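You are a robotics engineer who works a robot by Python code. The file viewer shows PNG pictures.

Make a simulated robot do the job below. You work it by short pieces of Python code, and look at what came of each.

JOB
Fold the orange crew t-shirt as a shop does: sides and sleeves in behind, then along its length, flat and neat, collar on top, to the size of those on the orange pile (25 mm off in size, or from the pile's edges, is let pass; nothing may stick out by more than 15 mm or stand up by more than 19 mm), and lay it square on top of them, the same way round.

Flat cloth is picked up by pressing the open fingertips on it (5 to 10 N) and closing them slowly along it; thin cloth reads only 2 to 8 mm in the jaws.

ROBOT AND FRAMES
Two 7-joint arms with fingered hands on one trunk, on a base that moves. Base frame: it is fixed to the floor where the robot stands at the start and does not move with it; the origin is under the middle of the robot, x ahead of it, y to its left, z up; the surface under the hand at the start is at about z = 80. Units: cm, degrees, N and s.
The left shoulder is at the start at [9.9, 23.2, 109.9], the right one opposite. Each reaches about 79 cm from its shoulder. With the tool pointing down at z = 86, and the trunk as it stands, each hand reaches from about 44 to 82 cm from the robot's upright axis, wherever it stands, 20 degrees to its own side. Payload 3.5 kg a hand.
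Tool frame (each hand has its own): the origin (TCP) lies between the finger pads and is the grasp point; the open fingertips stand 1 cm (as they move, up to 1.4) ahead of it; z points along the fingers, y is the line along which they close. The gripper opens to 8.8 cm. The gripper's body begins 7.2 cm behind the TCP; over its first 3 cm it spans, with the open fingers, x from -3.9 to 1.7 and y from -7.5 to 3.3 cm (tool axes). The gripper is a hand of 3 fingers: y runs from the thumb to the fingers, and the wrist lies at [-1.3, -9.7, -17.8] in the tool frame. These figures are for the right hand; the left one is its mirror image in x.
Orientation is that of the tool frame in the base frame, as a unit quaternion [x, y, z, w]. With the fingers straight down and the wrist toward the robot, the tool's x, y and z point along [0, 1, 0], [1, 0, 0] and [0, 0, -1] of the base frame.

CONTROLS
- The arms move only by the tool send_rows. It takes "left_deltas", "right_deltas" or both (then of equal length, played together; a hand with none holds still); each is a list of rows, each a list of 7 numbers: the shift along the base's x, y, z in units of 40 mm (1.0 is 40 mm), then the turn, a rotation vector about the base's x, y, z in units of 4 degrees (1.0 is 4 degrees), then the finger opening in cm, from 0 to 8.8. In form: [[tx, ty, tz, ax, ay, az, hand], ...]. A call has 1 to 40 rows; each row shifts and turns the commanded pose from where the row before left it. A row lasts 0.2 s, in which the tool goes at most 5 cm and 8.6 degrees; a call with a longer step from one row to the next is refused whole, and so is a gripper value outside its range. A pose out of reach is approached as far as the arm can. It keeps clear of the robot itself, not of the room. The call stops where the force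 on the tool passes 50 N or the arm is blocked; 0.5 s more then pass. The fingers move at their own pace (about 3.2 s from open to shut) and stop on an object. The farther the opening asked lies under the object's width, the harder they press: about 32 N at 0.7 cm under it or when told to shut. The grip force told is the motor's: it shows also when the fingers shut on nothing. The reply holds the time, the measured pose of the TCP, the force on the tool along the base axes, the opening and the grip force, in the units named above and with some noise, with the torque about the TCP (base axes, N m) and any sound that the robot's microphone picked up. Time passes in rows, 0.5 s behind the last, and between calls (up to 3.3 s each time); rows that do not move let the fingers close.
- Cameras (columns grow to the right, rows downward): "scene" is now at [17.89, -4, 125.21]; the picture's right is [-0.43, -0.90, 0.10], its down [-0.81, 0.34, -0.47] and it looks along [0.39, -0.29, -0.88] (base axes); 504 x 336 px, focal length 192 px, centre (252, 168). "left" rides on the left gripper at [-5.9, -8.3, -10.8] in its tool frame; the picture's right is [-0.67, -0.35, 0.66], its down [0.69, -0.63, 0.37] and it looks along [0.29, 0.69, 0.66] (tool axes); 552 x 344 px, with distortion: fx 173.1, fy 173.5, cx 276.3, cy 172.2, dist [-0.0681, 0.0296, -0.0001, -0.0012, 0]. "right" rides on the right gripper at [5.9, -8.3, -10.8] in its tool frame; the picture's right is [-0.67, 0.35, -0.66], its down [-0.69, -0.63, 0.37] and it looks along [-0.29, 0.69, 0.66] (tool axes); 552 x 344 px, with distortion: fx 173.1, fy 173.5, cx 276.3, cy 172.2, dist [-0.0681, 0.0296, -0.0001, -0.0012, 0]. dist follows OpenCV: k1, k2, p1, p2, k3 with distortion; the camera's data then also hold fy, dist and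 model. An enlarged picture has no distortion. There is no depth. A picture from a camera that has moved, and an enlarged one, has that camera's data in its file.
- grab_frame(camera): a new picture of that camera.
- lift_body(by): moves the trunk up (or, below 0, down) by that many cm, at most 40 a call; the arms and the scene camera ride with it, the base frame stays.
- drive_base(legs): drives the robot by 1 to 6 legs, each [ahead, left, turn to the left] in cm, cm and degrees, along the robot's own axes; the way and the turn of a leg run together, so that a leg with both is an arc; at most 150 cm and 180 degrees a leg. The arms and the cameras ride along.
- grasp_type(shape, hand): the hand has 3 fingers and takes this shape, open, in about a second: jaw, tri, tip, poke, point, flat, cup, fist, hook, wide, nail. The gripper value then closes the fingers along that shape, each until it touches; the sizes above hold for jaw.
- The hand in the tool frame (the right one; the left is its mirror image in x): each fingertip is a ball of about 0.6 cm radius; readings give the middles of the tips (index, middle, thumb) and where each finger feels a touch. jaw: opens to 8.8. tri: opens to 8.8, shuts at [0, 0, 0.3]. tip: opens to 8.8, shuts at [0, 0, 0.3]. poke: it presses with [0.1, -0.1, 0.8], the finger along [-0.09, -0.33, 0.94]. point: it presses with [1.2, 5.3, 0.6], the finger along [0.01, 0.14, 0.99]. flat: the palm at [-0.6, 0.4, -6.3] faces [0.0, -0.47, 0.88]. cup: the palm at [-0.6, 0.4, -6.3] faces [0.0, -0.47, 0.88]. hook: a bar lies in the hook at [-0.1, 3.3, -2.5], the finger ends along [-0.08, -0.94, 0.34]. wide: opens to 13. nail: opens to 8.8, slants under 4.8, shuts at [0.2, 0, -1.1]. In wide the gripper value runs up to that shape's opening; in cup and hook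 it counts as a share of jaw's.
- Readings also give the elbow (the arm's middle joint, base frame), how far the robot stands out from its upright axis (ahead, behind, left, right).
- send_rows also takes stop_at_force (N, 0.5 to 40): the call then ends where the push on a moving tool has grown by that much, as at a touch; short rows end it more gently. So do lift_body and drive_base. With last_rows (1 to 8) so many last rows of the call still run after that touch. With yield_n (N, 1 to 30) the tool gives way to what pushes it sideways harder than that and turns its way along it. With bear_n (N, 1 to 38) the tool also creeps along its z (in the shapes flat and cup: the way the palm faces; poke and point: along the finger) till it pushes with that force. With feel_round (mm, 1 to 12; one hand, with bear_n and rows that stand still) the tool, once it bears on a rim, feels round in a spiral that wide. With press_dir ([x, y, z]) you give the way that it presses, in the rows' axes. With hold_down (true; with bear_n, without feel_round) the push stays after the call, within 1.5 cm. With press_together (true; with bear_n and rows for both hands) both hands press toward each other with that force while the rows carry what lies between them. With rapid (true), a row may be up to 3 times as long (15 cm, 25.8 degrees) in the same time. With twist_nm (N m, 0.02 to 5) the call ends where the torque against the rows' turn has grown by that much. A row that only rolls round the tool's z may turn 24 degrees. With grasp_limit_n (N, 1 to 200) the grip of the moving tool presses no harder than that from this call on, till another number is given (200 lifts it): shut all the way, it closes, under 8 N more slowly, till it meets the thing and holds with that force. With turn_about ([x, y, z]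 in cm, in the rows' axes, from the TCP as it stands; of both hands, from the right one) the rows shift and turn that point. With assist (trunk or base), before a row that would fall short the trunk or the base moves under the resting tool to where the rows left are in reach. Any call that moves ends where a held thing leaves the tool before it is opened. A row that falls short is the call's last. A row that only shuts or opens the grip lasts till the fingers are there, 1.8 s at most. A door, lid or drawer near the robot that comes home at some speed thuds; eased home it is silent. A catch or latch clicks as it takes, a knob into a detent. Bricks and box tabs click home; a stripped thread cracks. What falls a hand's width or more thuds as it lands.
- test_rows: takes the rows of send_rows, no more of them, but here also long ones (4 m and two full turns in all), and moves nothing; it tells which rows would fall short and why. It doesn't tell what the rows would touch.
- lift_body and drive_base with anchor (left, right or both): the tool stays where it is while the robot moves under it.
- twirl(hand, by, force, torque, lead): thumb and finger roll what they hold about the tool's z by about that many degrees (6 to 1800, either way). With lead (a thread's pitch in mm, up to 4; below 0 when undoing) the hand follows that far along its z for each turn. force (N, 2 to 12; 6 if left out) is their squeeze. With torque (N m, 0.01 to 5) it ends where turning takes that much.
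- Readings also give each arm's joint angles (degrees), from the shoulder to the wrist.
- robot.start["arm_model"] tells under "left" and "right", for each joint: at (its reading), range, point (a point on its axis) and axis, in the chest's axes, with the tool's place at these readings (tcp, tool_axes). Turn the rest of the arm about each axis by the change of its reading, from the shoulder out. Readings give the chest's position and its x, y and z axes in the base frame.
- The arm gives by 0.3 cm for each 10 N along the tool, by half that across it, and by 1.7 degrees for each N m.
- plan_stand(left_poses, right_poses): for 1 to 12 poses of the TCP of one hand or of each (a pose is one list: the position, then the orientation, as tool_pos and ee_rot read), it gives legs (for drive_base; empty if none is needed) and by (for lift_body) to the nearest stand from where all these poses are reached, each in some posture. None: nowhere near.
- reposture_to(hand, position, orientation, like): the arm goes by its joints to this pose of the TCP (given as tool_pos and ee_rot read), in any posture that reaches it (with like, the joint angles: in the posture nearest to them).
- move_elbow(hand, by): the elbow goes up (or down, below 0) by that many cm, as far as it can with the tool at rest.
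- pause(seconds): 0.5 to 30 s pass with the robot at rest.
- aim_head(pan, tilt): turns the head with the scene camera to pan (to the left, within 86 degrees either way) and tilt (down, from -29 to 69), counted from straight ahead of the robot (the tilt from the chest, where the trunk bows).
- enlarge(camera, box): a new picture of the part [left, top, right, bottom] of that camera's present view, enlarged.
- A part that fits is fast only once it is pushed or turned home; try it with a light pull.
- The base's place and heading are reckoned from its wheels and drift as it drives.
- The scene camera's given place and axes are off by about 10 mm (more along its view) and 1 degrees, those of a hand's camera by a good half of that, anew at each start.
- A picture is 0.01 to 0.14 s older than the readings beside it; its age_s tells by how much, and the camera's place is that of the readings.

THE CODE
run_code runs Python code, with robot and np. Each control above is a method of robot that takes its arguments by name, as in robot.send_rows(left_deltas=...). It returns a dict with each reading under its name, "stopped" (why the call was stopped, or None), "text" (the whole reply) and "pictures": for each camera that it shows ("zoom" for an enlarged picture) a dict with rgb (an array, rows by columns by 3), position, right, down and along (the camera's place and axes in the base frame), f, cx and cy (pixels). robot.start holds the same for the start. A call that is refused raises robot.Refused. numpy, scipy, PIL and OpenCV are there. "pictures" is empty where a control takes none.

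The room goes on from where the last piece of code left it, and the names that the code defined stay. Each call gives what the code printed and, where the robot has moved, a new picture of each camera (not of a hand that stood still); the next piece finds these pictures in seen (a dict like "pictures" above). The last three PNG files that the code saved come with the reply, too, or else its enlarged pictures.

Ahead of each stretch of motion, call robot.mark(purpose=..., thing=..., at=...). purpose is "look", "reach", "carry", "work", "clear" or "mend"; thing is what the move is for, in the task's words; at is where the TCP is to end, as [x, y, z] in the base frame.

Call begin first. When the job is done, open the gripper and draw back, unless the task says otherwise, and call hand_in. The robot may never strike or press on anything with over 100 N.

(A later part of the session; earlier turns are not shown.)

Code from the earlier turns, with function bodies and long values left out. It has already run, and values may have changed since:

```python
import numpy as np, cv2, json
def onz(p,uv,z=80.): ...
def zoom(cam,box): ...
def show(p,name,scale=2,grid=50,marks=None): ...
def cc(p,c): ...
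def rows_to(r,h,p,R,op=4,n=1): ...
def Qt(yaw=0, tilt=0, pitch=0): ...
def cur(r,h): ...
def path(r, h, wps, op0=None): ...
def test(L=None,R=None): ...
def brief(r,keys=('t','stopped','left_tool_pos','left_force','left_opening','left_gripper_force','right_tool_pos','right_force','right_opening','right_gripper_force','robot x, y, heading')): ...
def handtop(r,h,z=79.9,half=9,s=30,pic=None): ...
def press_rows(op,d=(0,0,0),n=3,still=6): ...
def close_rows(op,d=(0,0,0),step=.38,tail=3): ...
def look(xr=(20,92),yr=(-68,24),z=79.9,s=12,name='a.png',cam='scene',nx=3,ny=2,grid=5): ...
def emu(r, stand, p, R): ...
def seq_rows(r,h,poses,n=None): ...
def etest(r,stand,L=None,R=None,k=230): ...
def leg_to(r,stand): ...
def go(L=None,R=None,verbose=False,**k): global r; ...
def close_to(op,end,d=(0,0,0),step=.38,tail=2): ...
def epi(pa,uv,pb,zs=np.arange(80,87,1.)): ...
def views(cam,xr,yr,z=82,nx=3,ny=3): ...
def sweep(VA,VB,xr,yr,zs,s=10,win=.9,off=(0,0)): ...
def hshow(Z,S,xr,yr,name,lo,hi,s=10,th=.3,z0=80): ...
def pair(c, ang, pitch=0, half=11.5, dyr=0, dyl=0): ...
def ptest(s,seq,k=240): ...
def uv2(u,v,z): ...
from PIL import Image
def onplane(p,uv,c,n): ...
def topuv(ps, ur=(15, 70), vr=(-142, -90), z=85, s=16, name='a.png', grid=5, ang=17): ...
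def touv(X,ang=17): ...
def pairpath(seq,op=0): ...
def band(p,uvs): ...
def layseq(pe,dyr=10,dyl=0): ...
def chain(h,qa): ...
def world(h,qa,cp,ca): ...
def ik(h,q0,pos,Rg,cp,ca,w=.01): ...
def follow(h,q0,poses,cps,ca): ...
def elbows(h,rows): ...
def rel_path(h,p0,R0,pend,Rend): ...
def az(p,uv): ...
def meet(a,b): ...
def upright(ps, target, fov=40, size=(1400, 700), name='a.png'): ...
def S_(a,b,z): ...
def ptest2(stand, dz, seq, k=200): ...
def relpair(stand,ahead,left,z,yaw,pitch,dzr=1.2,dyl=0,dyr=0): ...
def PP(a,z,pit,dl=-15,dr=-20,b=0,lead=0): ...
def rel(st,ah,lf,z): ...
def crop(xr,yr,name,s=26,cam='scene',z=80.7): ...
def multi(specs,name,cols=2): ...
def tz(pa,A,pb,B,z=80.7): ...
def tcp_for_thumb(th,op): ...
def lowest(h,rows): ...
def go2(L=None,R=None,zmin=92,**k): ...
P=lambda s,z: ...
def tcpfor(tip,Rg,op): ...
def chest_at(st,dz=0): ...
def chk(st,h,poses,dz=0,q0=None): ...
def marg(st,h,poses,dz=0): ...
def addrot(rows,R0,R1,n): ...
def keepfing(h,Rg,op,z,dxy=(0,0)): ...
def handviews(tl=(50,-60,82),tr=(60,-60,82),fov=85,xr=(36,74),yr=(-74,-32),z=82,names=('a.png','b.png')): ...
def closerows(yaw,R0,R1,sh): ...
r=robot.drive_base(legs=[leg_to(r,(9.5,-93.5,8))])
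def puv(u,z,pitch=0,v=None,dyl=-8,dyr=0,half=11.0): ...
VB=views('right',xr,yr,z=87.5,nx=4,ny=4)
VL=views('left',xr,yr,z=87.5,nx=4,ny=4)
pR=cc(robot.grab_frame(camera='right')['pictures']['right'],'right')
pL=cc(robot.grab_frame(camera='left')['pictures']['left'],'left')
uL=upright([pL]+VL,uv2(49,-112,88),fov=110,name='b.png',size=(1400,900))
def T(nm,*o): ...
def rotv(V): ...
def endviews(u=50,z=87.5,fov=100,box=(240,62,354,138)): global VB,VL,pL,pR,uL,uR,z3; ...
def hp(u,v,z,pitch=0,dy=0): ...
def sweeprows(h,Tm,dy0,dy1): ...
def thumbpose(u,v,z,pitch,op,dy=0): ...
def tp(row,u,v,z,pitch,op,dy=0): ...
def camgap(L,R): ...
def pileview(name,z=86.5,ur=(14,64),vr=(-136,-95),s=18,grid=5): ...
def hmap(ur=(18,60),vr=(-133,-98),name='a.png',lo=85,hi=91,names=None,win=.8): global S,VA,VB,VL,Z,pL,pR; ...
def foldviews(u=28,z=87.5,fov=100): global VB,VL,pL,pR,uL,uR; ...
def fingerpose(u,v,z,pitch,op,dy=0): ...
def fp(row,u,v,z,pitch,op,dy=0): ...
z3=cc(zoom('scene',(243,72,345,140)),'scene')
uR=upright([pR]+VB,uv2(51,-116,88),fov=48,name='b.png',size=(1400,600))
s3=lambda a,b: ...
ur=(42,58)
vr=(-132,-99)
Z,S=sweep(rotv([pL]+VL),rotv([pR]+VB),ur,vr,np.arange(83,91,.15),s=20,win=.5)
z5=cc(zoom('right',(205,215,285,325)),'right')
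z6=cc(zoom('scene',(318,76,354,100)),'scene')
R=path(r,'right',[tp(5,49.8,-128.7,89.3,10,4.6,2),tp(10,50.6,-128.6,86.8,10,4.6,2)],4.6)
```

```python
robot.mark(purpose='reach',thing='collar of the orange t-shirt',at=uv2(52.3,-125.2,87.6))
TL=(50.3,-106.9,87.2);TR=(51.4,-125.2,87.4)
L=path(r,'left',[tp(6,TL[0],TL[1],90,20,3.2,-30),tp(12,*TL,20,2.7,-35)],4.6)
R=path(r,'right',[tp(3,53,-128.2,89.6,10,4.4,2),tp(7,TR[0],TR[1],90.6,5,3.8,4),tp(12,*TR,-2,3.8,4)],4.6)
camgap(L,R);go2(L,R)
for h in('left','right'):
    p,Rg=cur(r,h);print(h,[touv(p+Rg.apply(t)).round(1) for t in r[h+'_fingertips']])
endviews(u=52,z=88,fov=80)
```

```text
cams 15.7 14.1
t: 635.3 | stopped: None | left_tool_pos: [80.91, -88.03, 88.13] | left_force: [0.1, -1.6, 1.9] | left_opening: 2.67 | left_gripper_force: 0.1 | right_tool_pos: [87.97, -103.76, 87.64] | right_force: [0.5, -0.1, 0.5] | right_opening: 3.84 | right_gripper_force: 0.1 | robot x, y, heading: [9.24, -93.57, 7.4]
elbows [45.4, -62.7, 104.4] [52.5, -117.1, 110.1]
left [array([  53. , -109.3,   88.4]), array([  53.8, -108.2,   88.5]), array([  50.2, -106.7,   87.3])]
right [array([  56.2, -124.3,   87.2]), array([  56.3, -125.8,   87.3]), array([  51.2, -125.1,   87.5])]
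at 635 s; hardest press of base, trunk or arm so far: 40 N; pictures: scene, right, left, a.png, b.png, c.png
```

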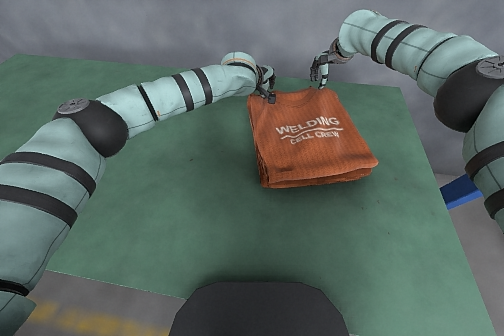

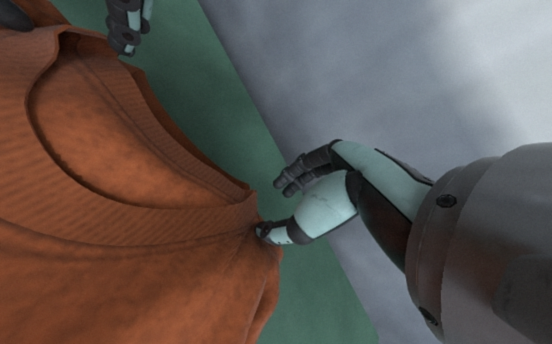

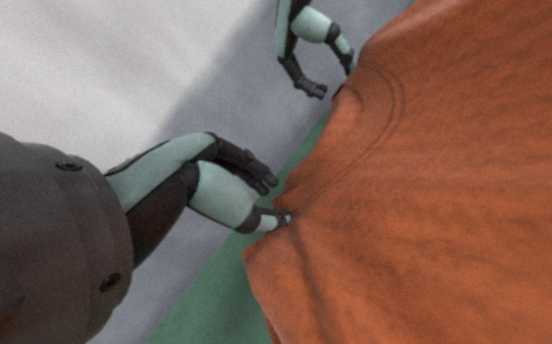

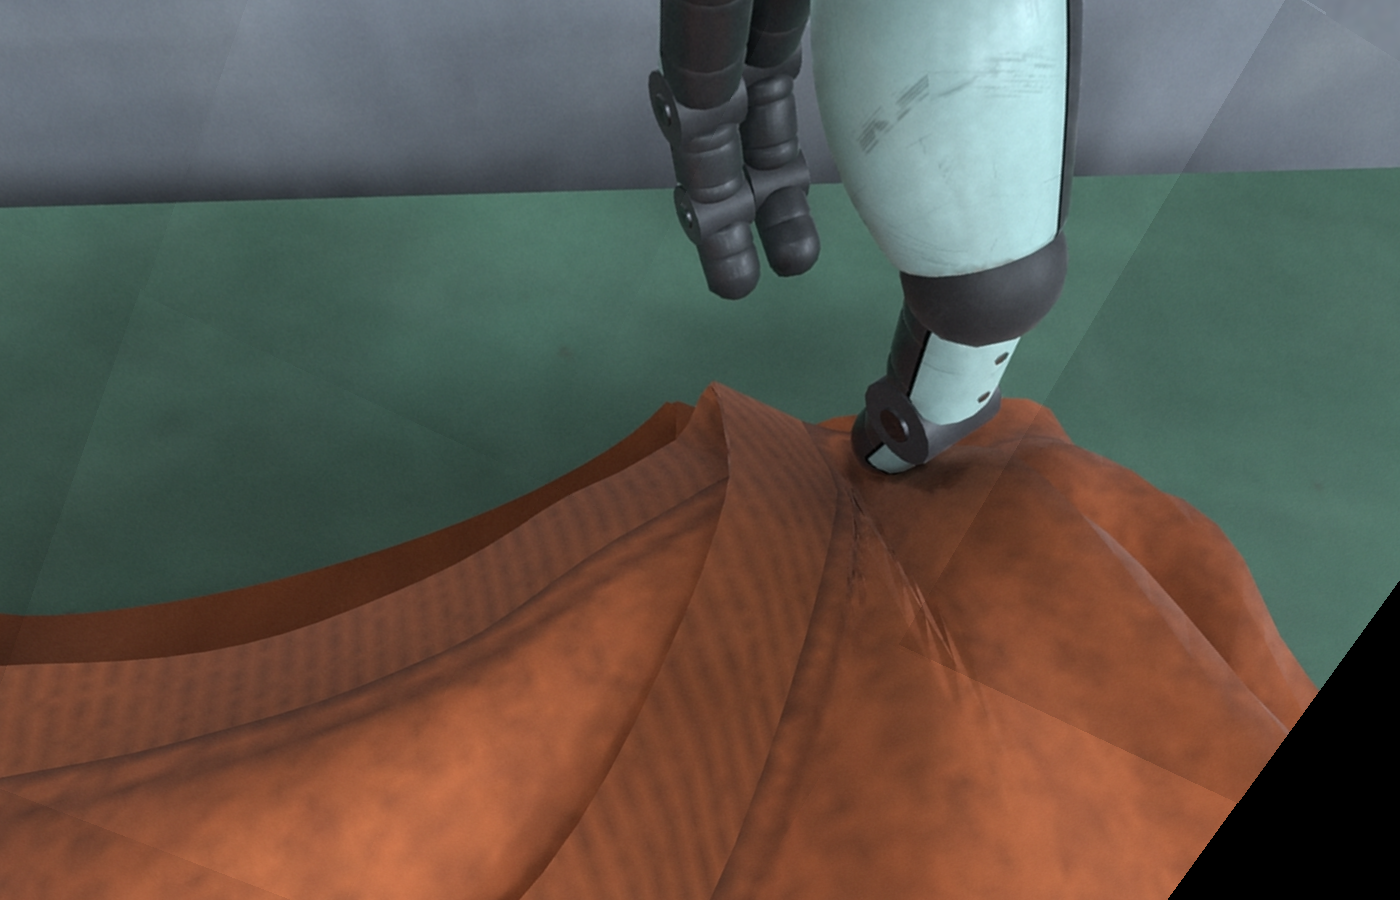

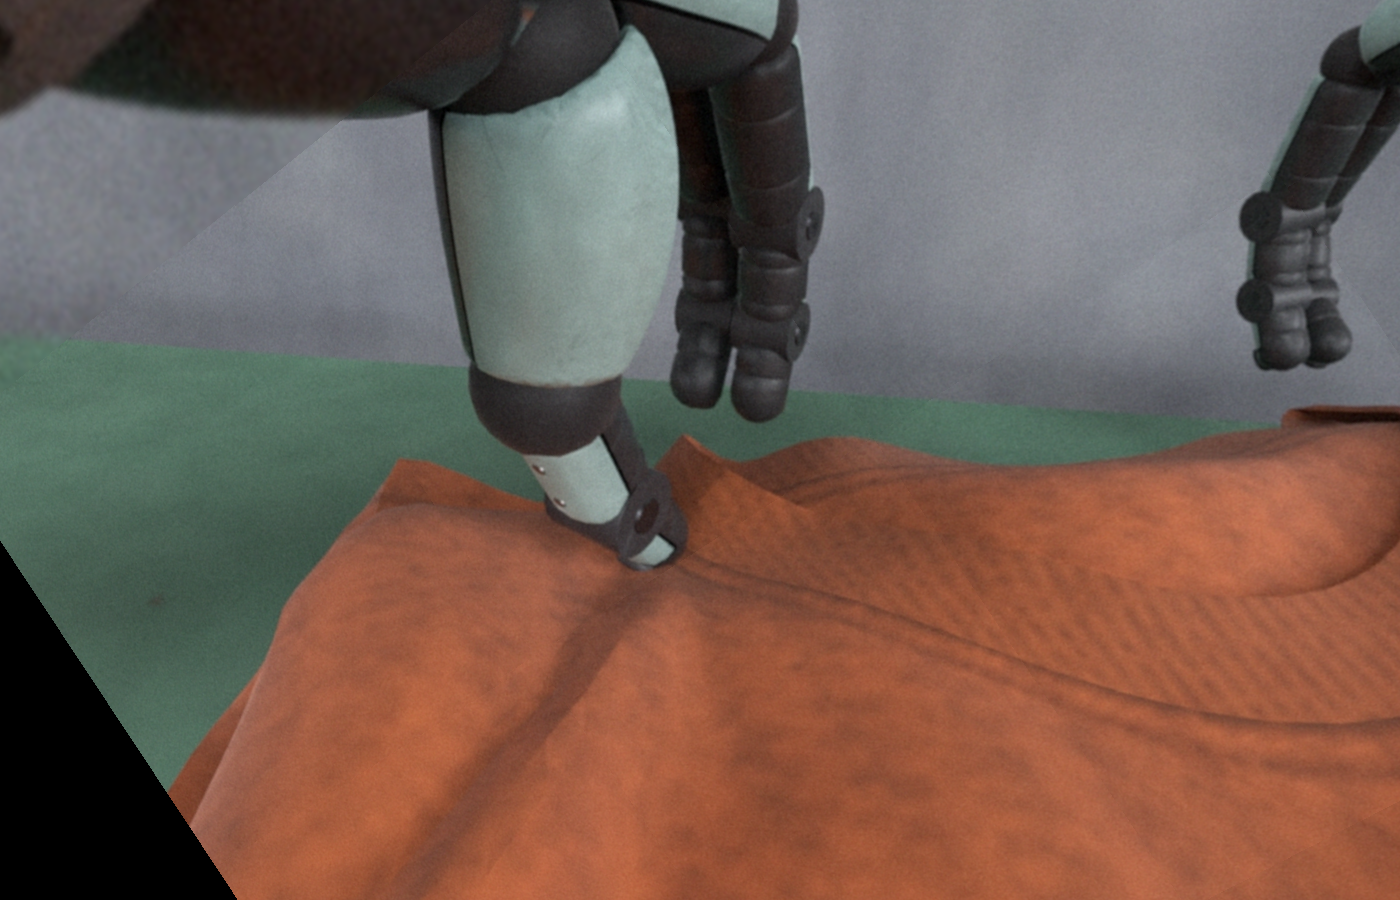

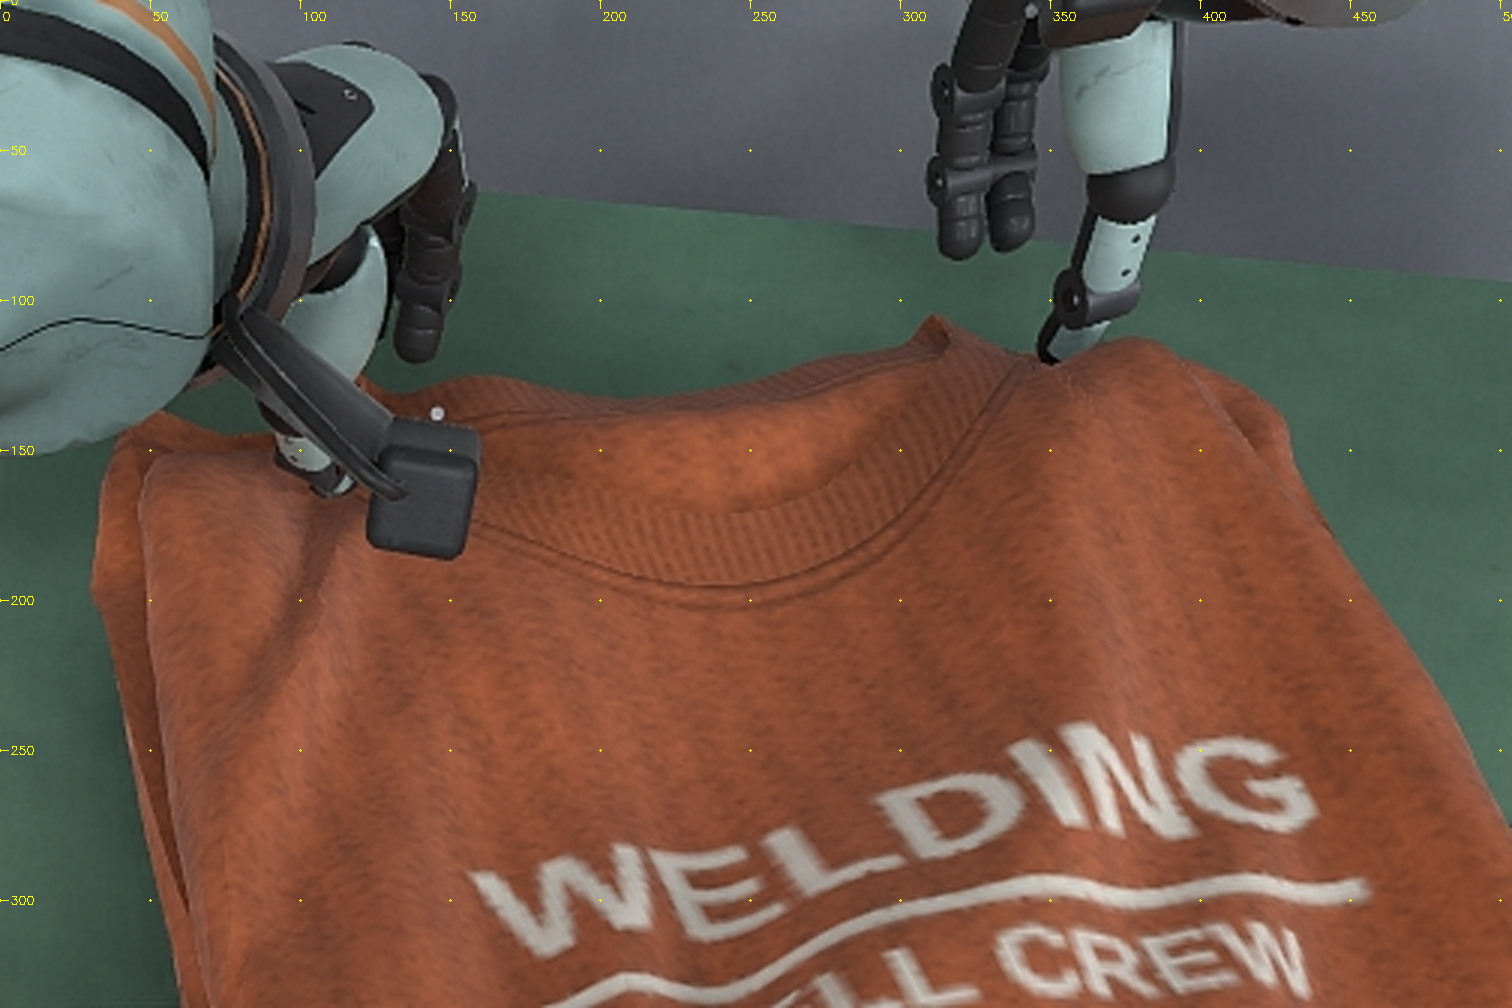

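```python
s3=lambda a,b:(z3,(a/3,b/3))
uR2=upright([pR]+VB,uv2(52,-109,87.5),fov=40,name='a.png',size=(1200,800))
T('R tip',(uR,(715,383)),s3(935,317),(uL,(1290,410)))
T('R seam',(uR,(812,425)),s3(1020,356))
for z in(86,86.5,87): print(z,touv(onz(uR,(850,416),z)).round(1),touv(onz(uR,(1020,400),z)).round(1))
```

```text
R tip [  54.5 -123.3   86.3] [0.06, 0.19, 0.22]
R seam [  53.  -125.    85.9] [0.24, 0.24]
86 [  52.9 -125.5   86. ] [  52.1 -128.9   86. ]
86.5 [  52.6 -125.3   86.5] [  51.8 -128.5   86.5]
87 [  52.3 -125.1   87. ] [  51.5 -128.2   87. ]
at 635 s; hardest press of base, trunk or arm so far: 40 N; pictures: a.png
```

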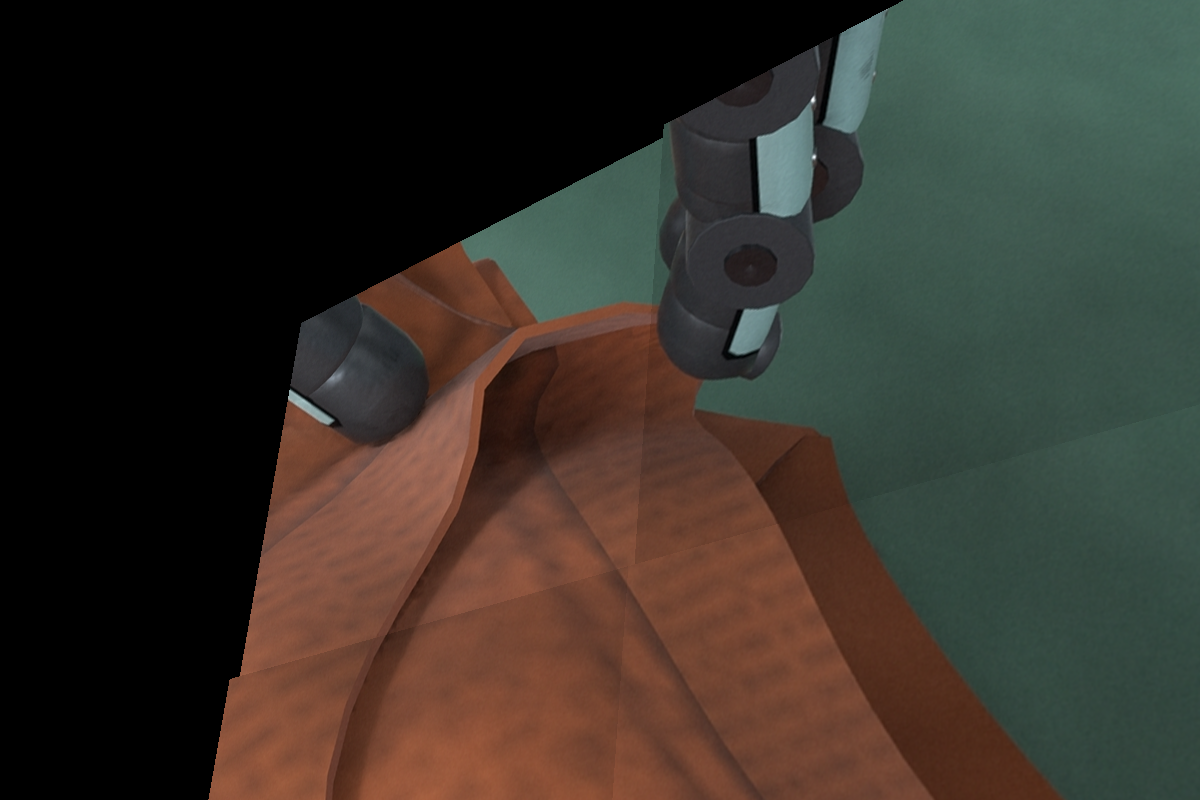

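```python
TL=(50.25,-106.8,87.2);TR=(51.5,-124.9,86.5)
L=path(r,'left',[tp(3,*TL,8,2.7,-35),tp(5,*TL,8,2.5,-35),tp(9,*TL,11,1.5,-35),tp(13,*TL,19,0.5,-35)],2.7)+[[0,0,0,0,0,0,0.0]]*3
R=path(r,'right',[tp(4,*TR,-4,3.1,16),tp(9,*TR,-4,1.7,16),tp(13,*TR,2,0.5,16)],3.8)+[[0,0,0,0,0,0,0.0]]*3
camgap(L,R)
if go2(L,R,grasp_limit_n=12):
    robot.mark(purpose='work',thing='collar half of the orange t-shirt',at=uv2(54.5,-125.2,88.8))
    L=path(r,'left',[(7,*hp(51.4,-107.1,89.6,7,-28),0)],0);R=path(r,'right',[(7,*hp(52.6,-124.8,89.2,3,12),0)],0)
    go2(L,R)
endviews(u=52,z=88,fov=100)
```

```text
cams 15.0 14.0
t: 640.0 | stopped: None | left_tool_pos: [79.9, -87.66, 87.43] | left_force: [0.0, -0.5, 1.4] | left_opening: 0.46 | left_gripper_force: 12.0 | right_tool_pos: [86.34, -103.98, 86.59] | right_force: [0.5, -1.7, 0.8] | right_opening: 0.3 | right_gripper_force: 12.5 | robot x, y, heading: [9.24, -93.57, 7.4]
elbows [45.3, -61.7, 104.4] [51.9, -121.6, 109.91]
t: 641.3 | stopped: stopped in row 5 (right hand): the held thing left the tool; the commanded pose is now the measured one | left_tool_pos: [80.32, -87.54, 88.77] | left_force: [0.8, 0.5, -1.2] | left_opening: 0.43 | left_gripper_force: 12.0 | right_tool_pos: [86.73, -104.04, 88.28] | right_force: [0.2, -0.3, -2.2] | right_opening: 0.0 | right_gripper_force: 3.8 | robot x, y, heading: [9.24, -93.57, 7.4]
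elbows [46.0, -64.0, 106.5] [51.9, -121.7, 111.2]
at 641 s; hardest press of base, trunk or arm so far: 40 N; pictures: scene, right, left, a.png, b.png, c.png
```

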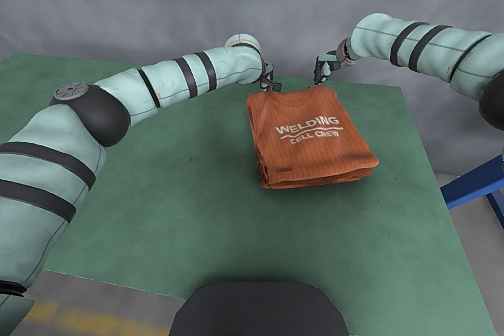

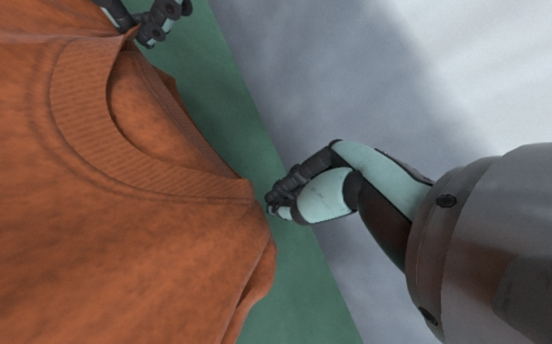

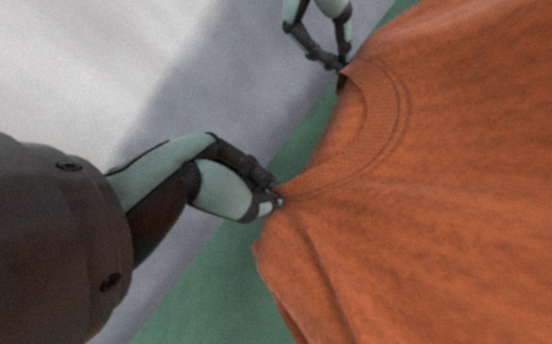

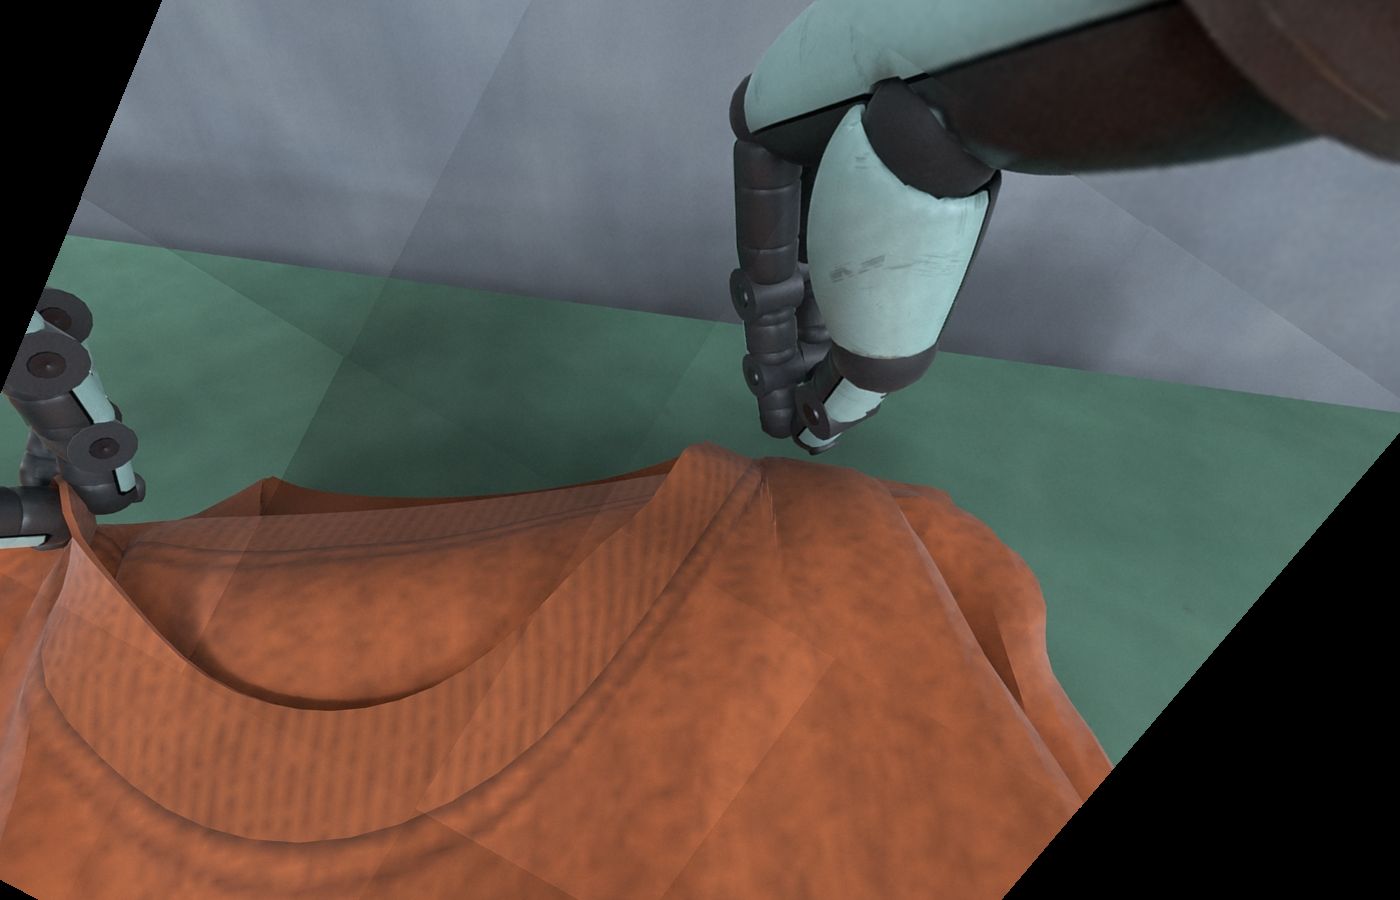

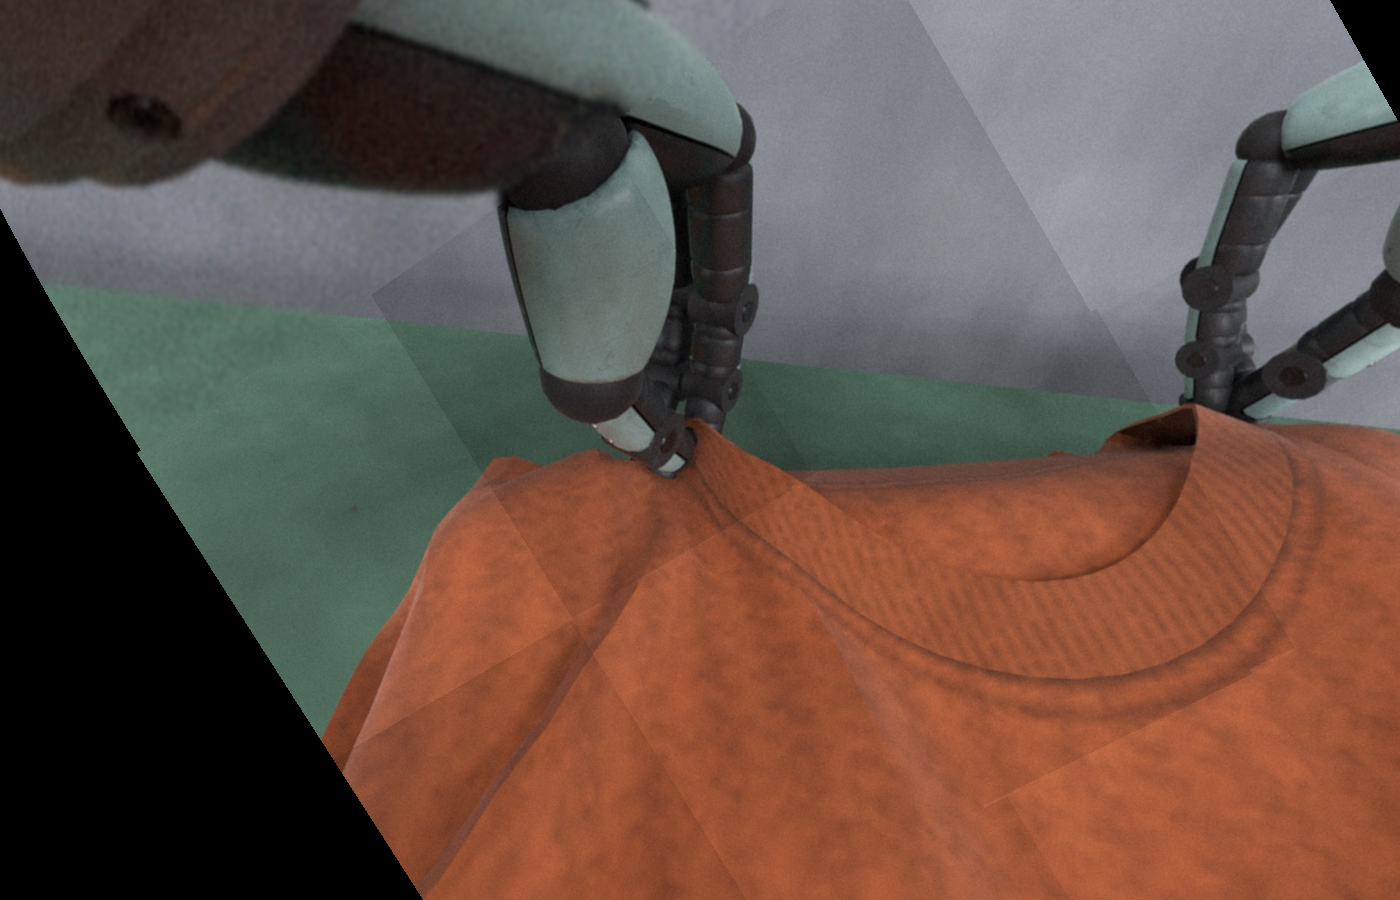

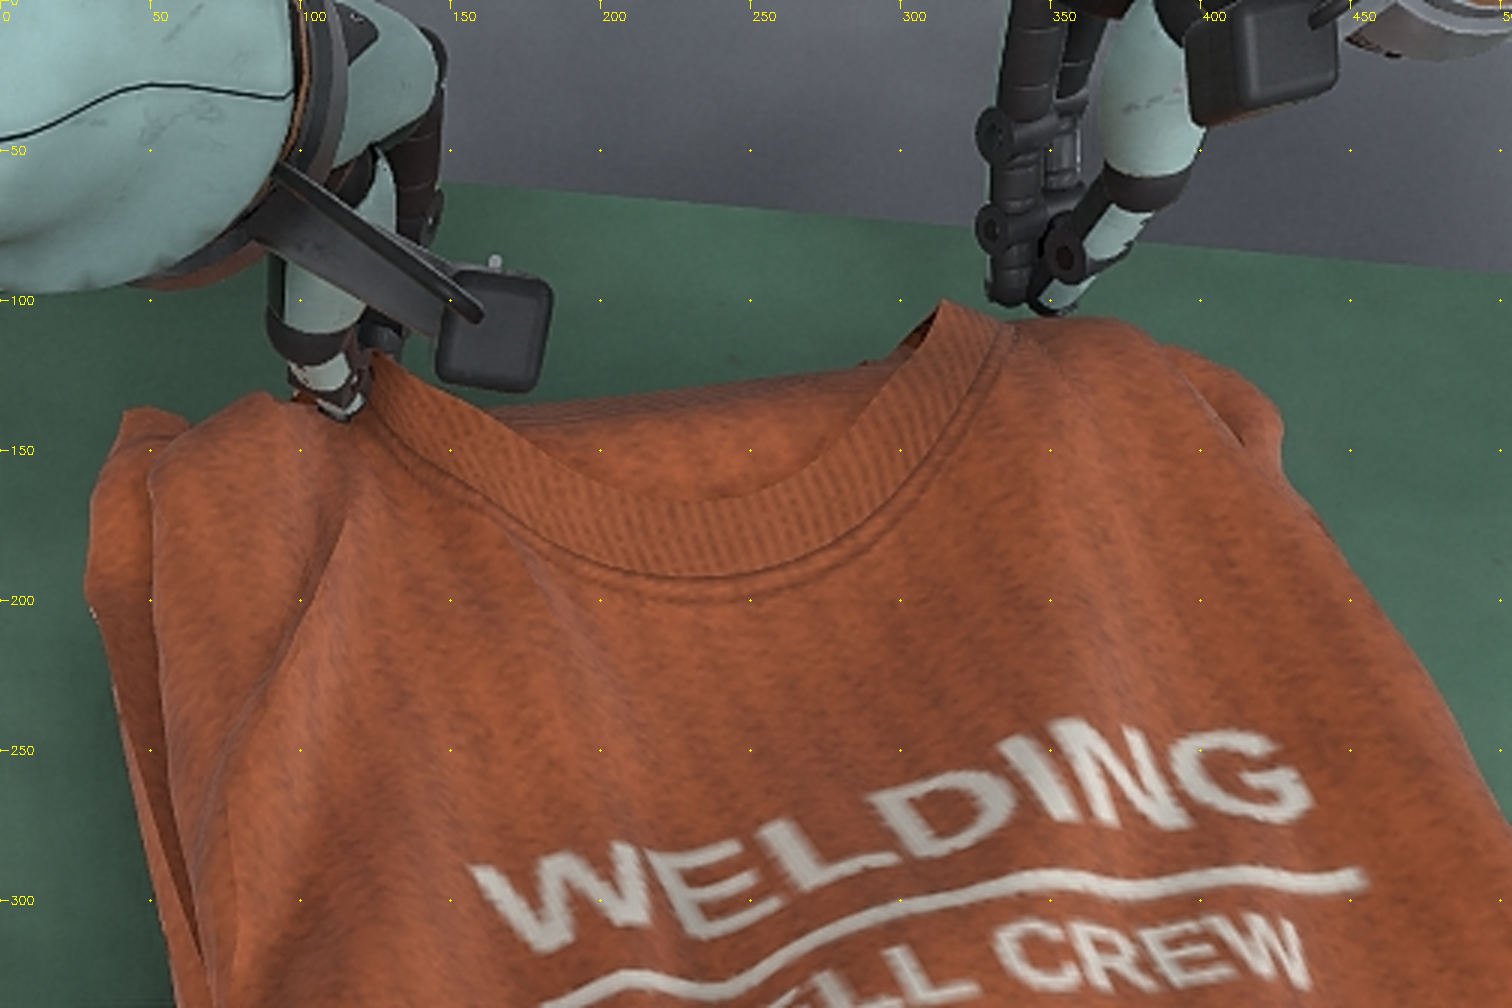

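```python
s3=lambda a,b:(z3,(a/3,b/3))
T('R rib apex',(uR,(690,447)),s3(945,300),(uL,(1197,405)))
T('R seam',(uR,(762,465)),s3(1012,325),(uL,(1275,432)))
T('R inner',(uR,(655,497)),(uL,(1195,445)))
ur=(42,58);vr=(-132,-99)
Z,S=sweep(rotv([pL]+VL),rotv([pR]+VB),ur,vr,np.arange(85,91,.15),s=20,win=.45)
VA=views('scene',(62,92),(-116,-76),z=87.5,nx=3,ny=3)
Z2,S2=sweep(rotv(VA),rotv([pR]+VB),ur,vr,np.arange(85,91,.15),s=20,win=.45)
hshow(np.where(S>S2,Z,Z2),np.maximum(S,S2),ur,vr,'a.png',84,91,z0=85.3,s=20)
topuv([pR]+VB,ur=ur,vr=vr,z=88.2,s=40,name='c.png',grid=2)
```

```text
R rib apex [  51.3 -121.7   88.9] [0.06, 0.16, 0.13]
R seam [  50.5 -123.4   88.6] [0.21, 0.15, 0.09]
R inner [  50.1 -120.8   88.6] [0.01, 0.01]
at 641 s; hardest press of base, trunk or arm so far: 40 N; pictures: a.png, c.png
```

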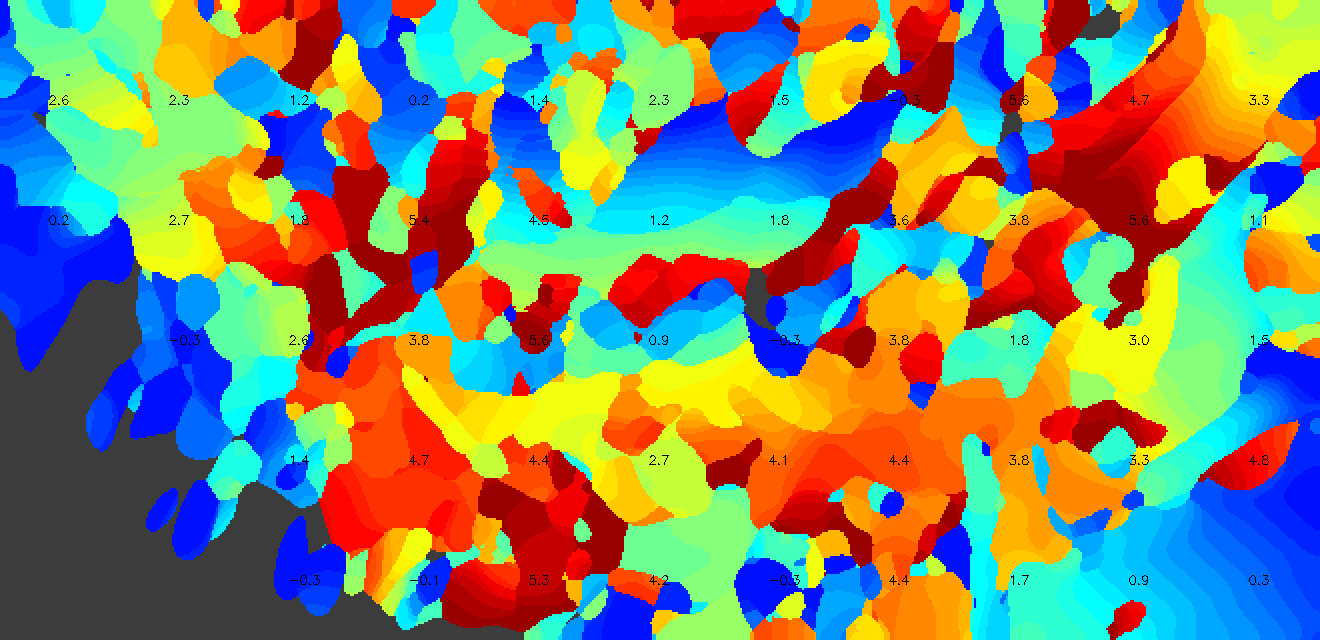

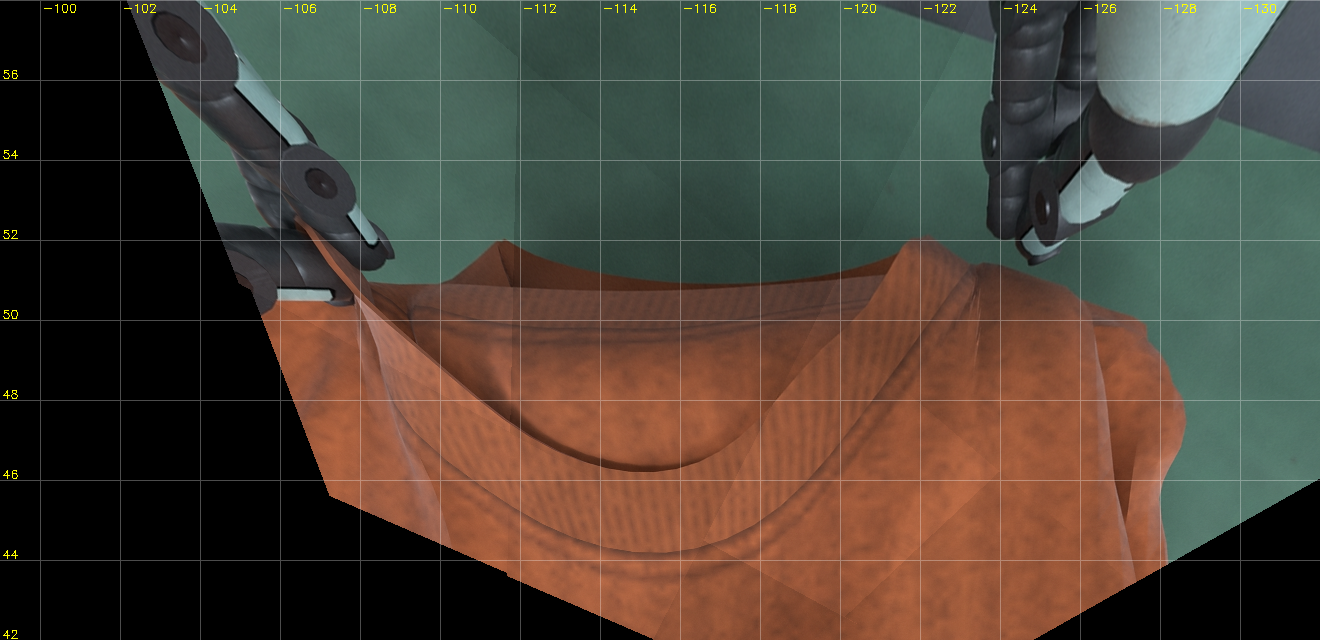

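```python
robot.mark(purpose='mend',thing='collar of the orange t-shirt',at=uv2(50.3,-122.2,88))
TR=(49.3,-123.3,87.4)
R=path(r,'right',[tp(3,51.5,-124.4,90.6,8,1.4,18),tp(8,TR[0],TR[1],91,18,2.9,38),tp(14,*TR,20,2.9,40)],0.2)
go2(R=R)
p,Rg=cur(r,'right');print([touv(p+Rg.apply(t)).round(1) for t in r['right_fingertips']])
endviews(u=51,z=88,fov=80)
uL2=upright([pL]+VL,uv2(50.5,-122,88),fov=36,name='b.png',size=(1300,850))
```

```text
t: 644.6 | stopped: None | left_tool_pos: [80.29, -87.54, 88.8] | left_force: [0.9, 0.4, -1.1] | left_opening: 0.43 | left_gripper_force: 11.6 | right_tool_pos: [84.07, -102.02, 88.41] | right_force: [1.2, 0.3, 2.8] | right_opening: 2.8 | right_gripper_force: 0.1 | robot x, y, heading: [9.24, -93.57, 7.4]
elbows [46.0, -64.0, 106.5] [50.1, -126.8, 104.9]
[array([  51.8, -120.6,   88.8]), array([  52.7, -121.7,   88.7]), array([  49.2, -123.3,   87.5])]
at 645 s; hardest press of base, trunk or arm so far: 40 N; pictures: scene, right, a.png, c.png, b.png
```

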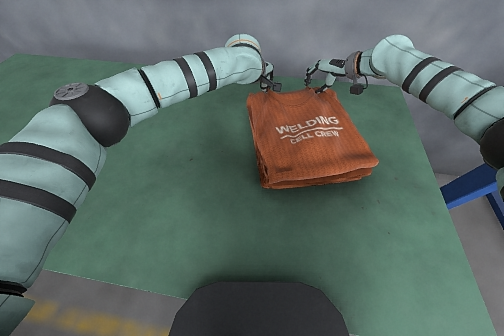

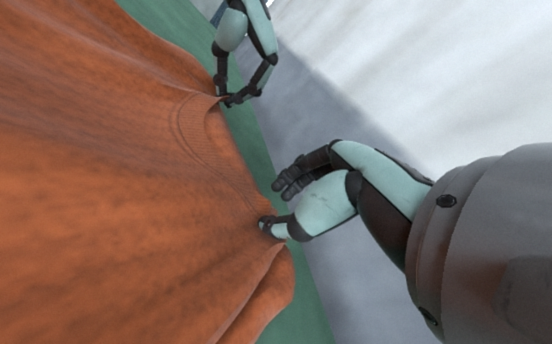

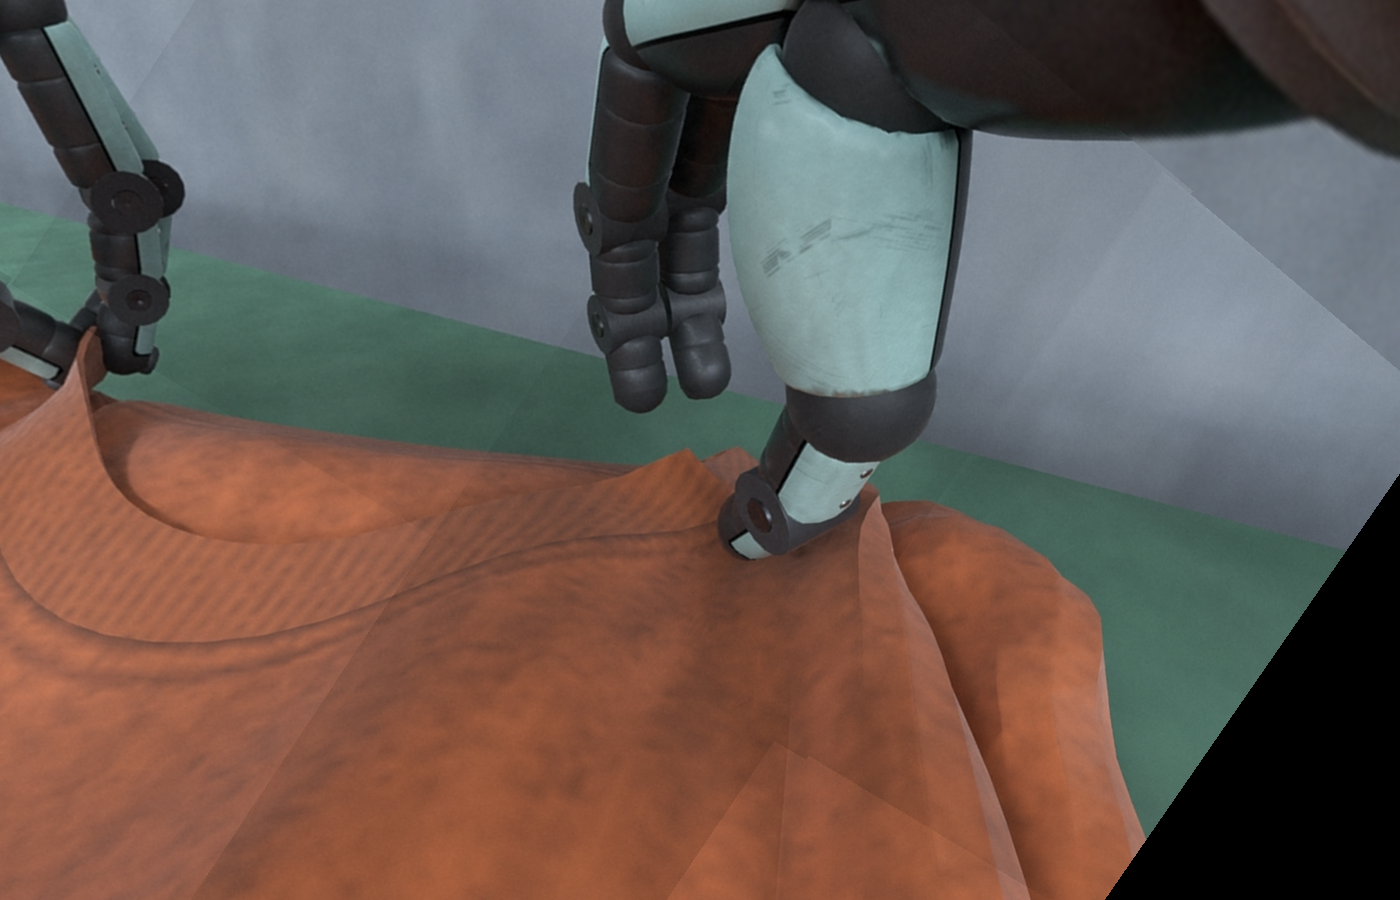

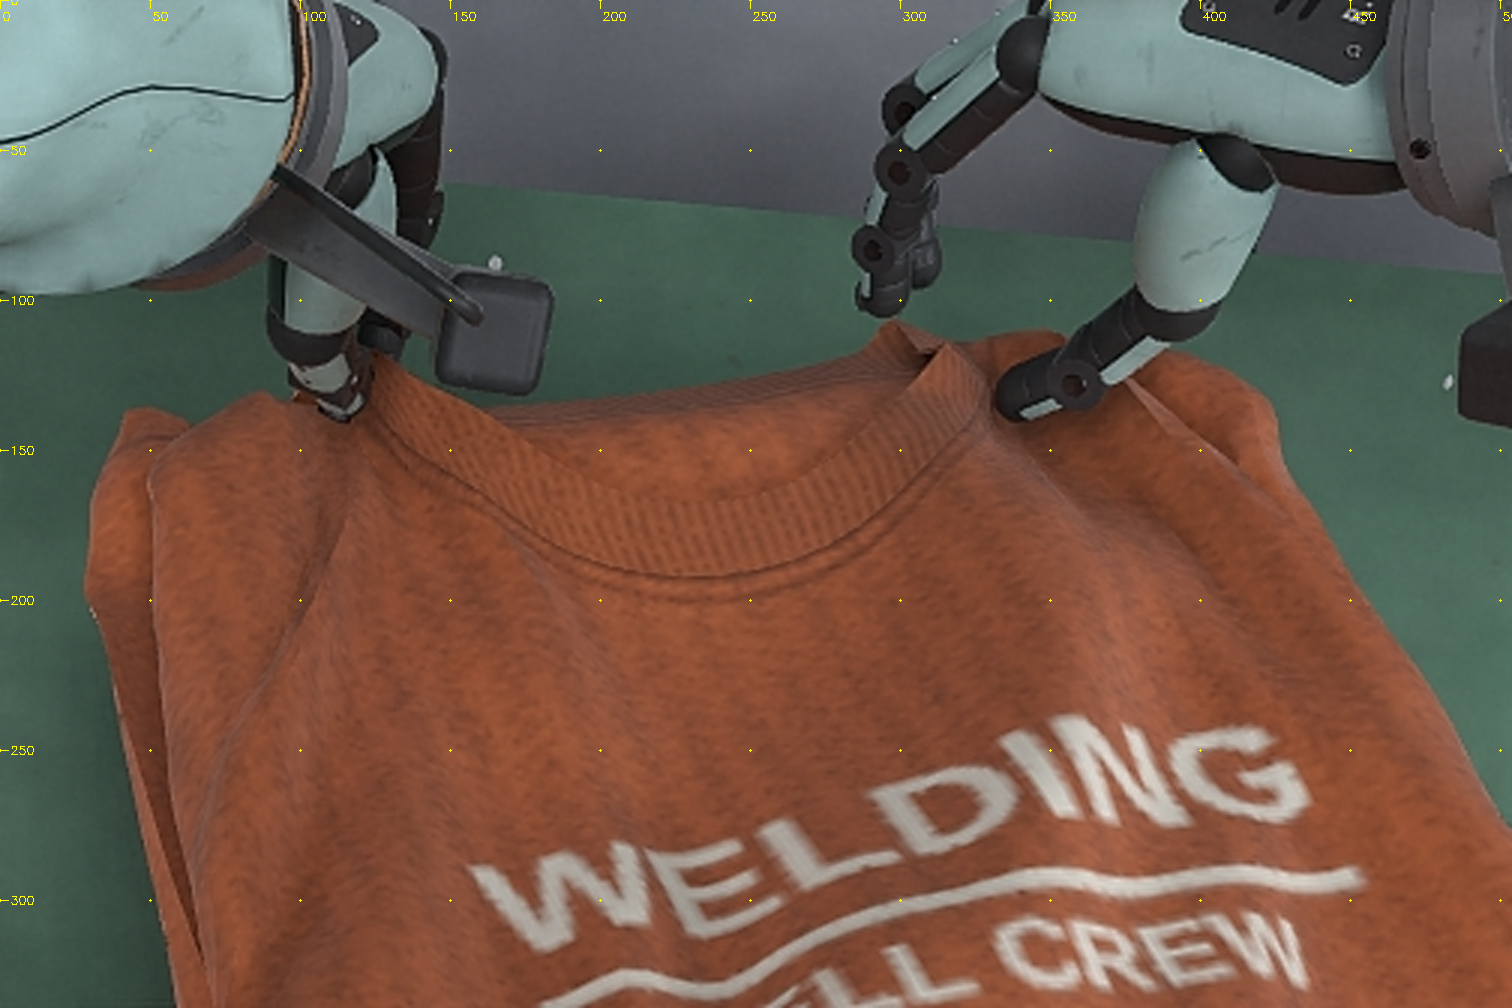

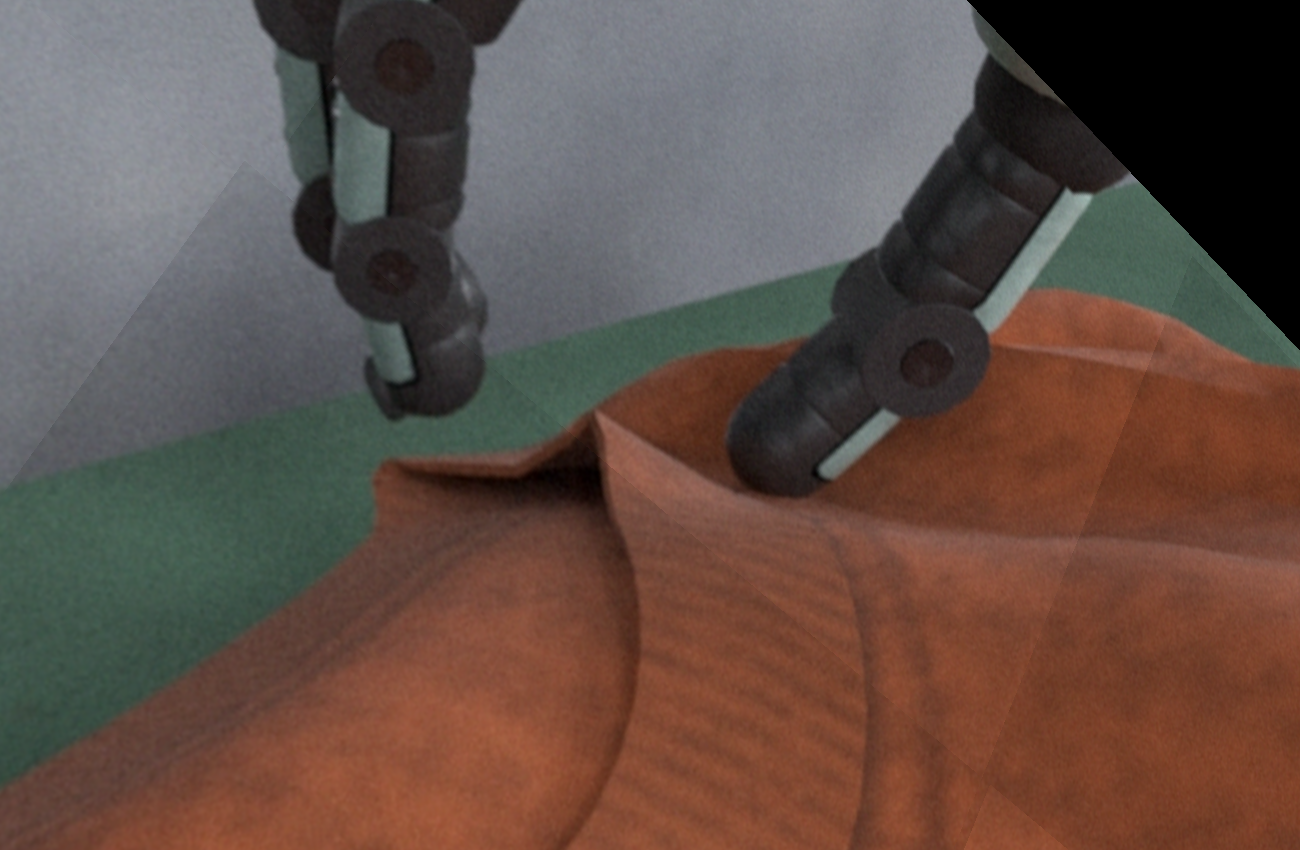

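```python
endviews()
```

```text
at 645 s; hardest press of base, trunk or arm so far: 40 N; pictures: a.png, b.png, c.png
```

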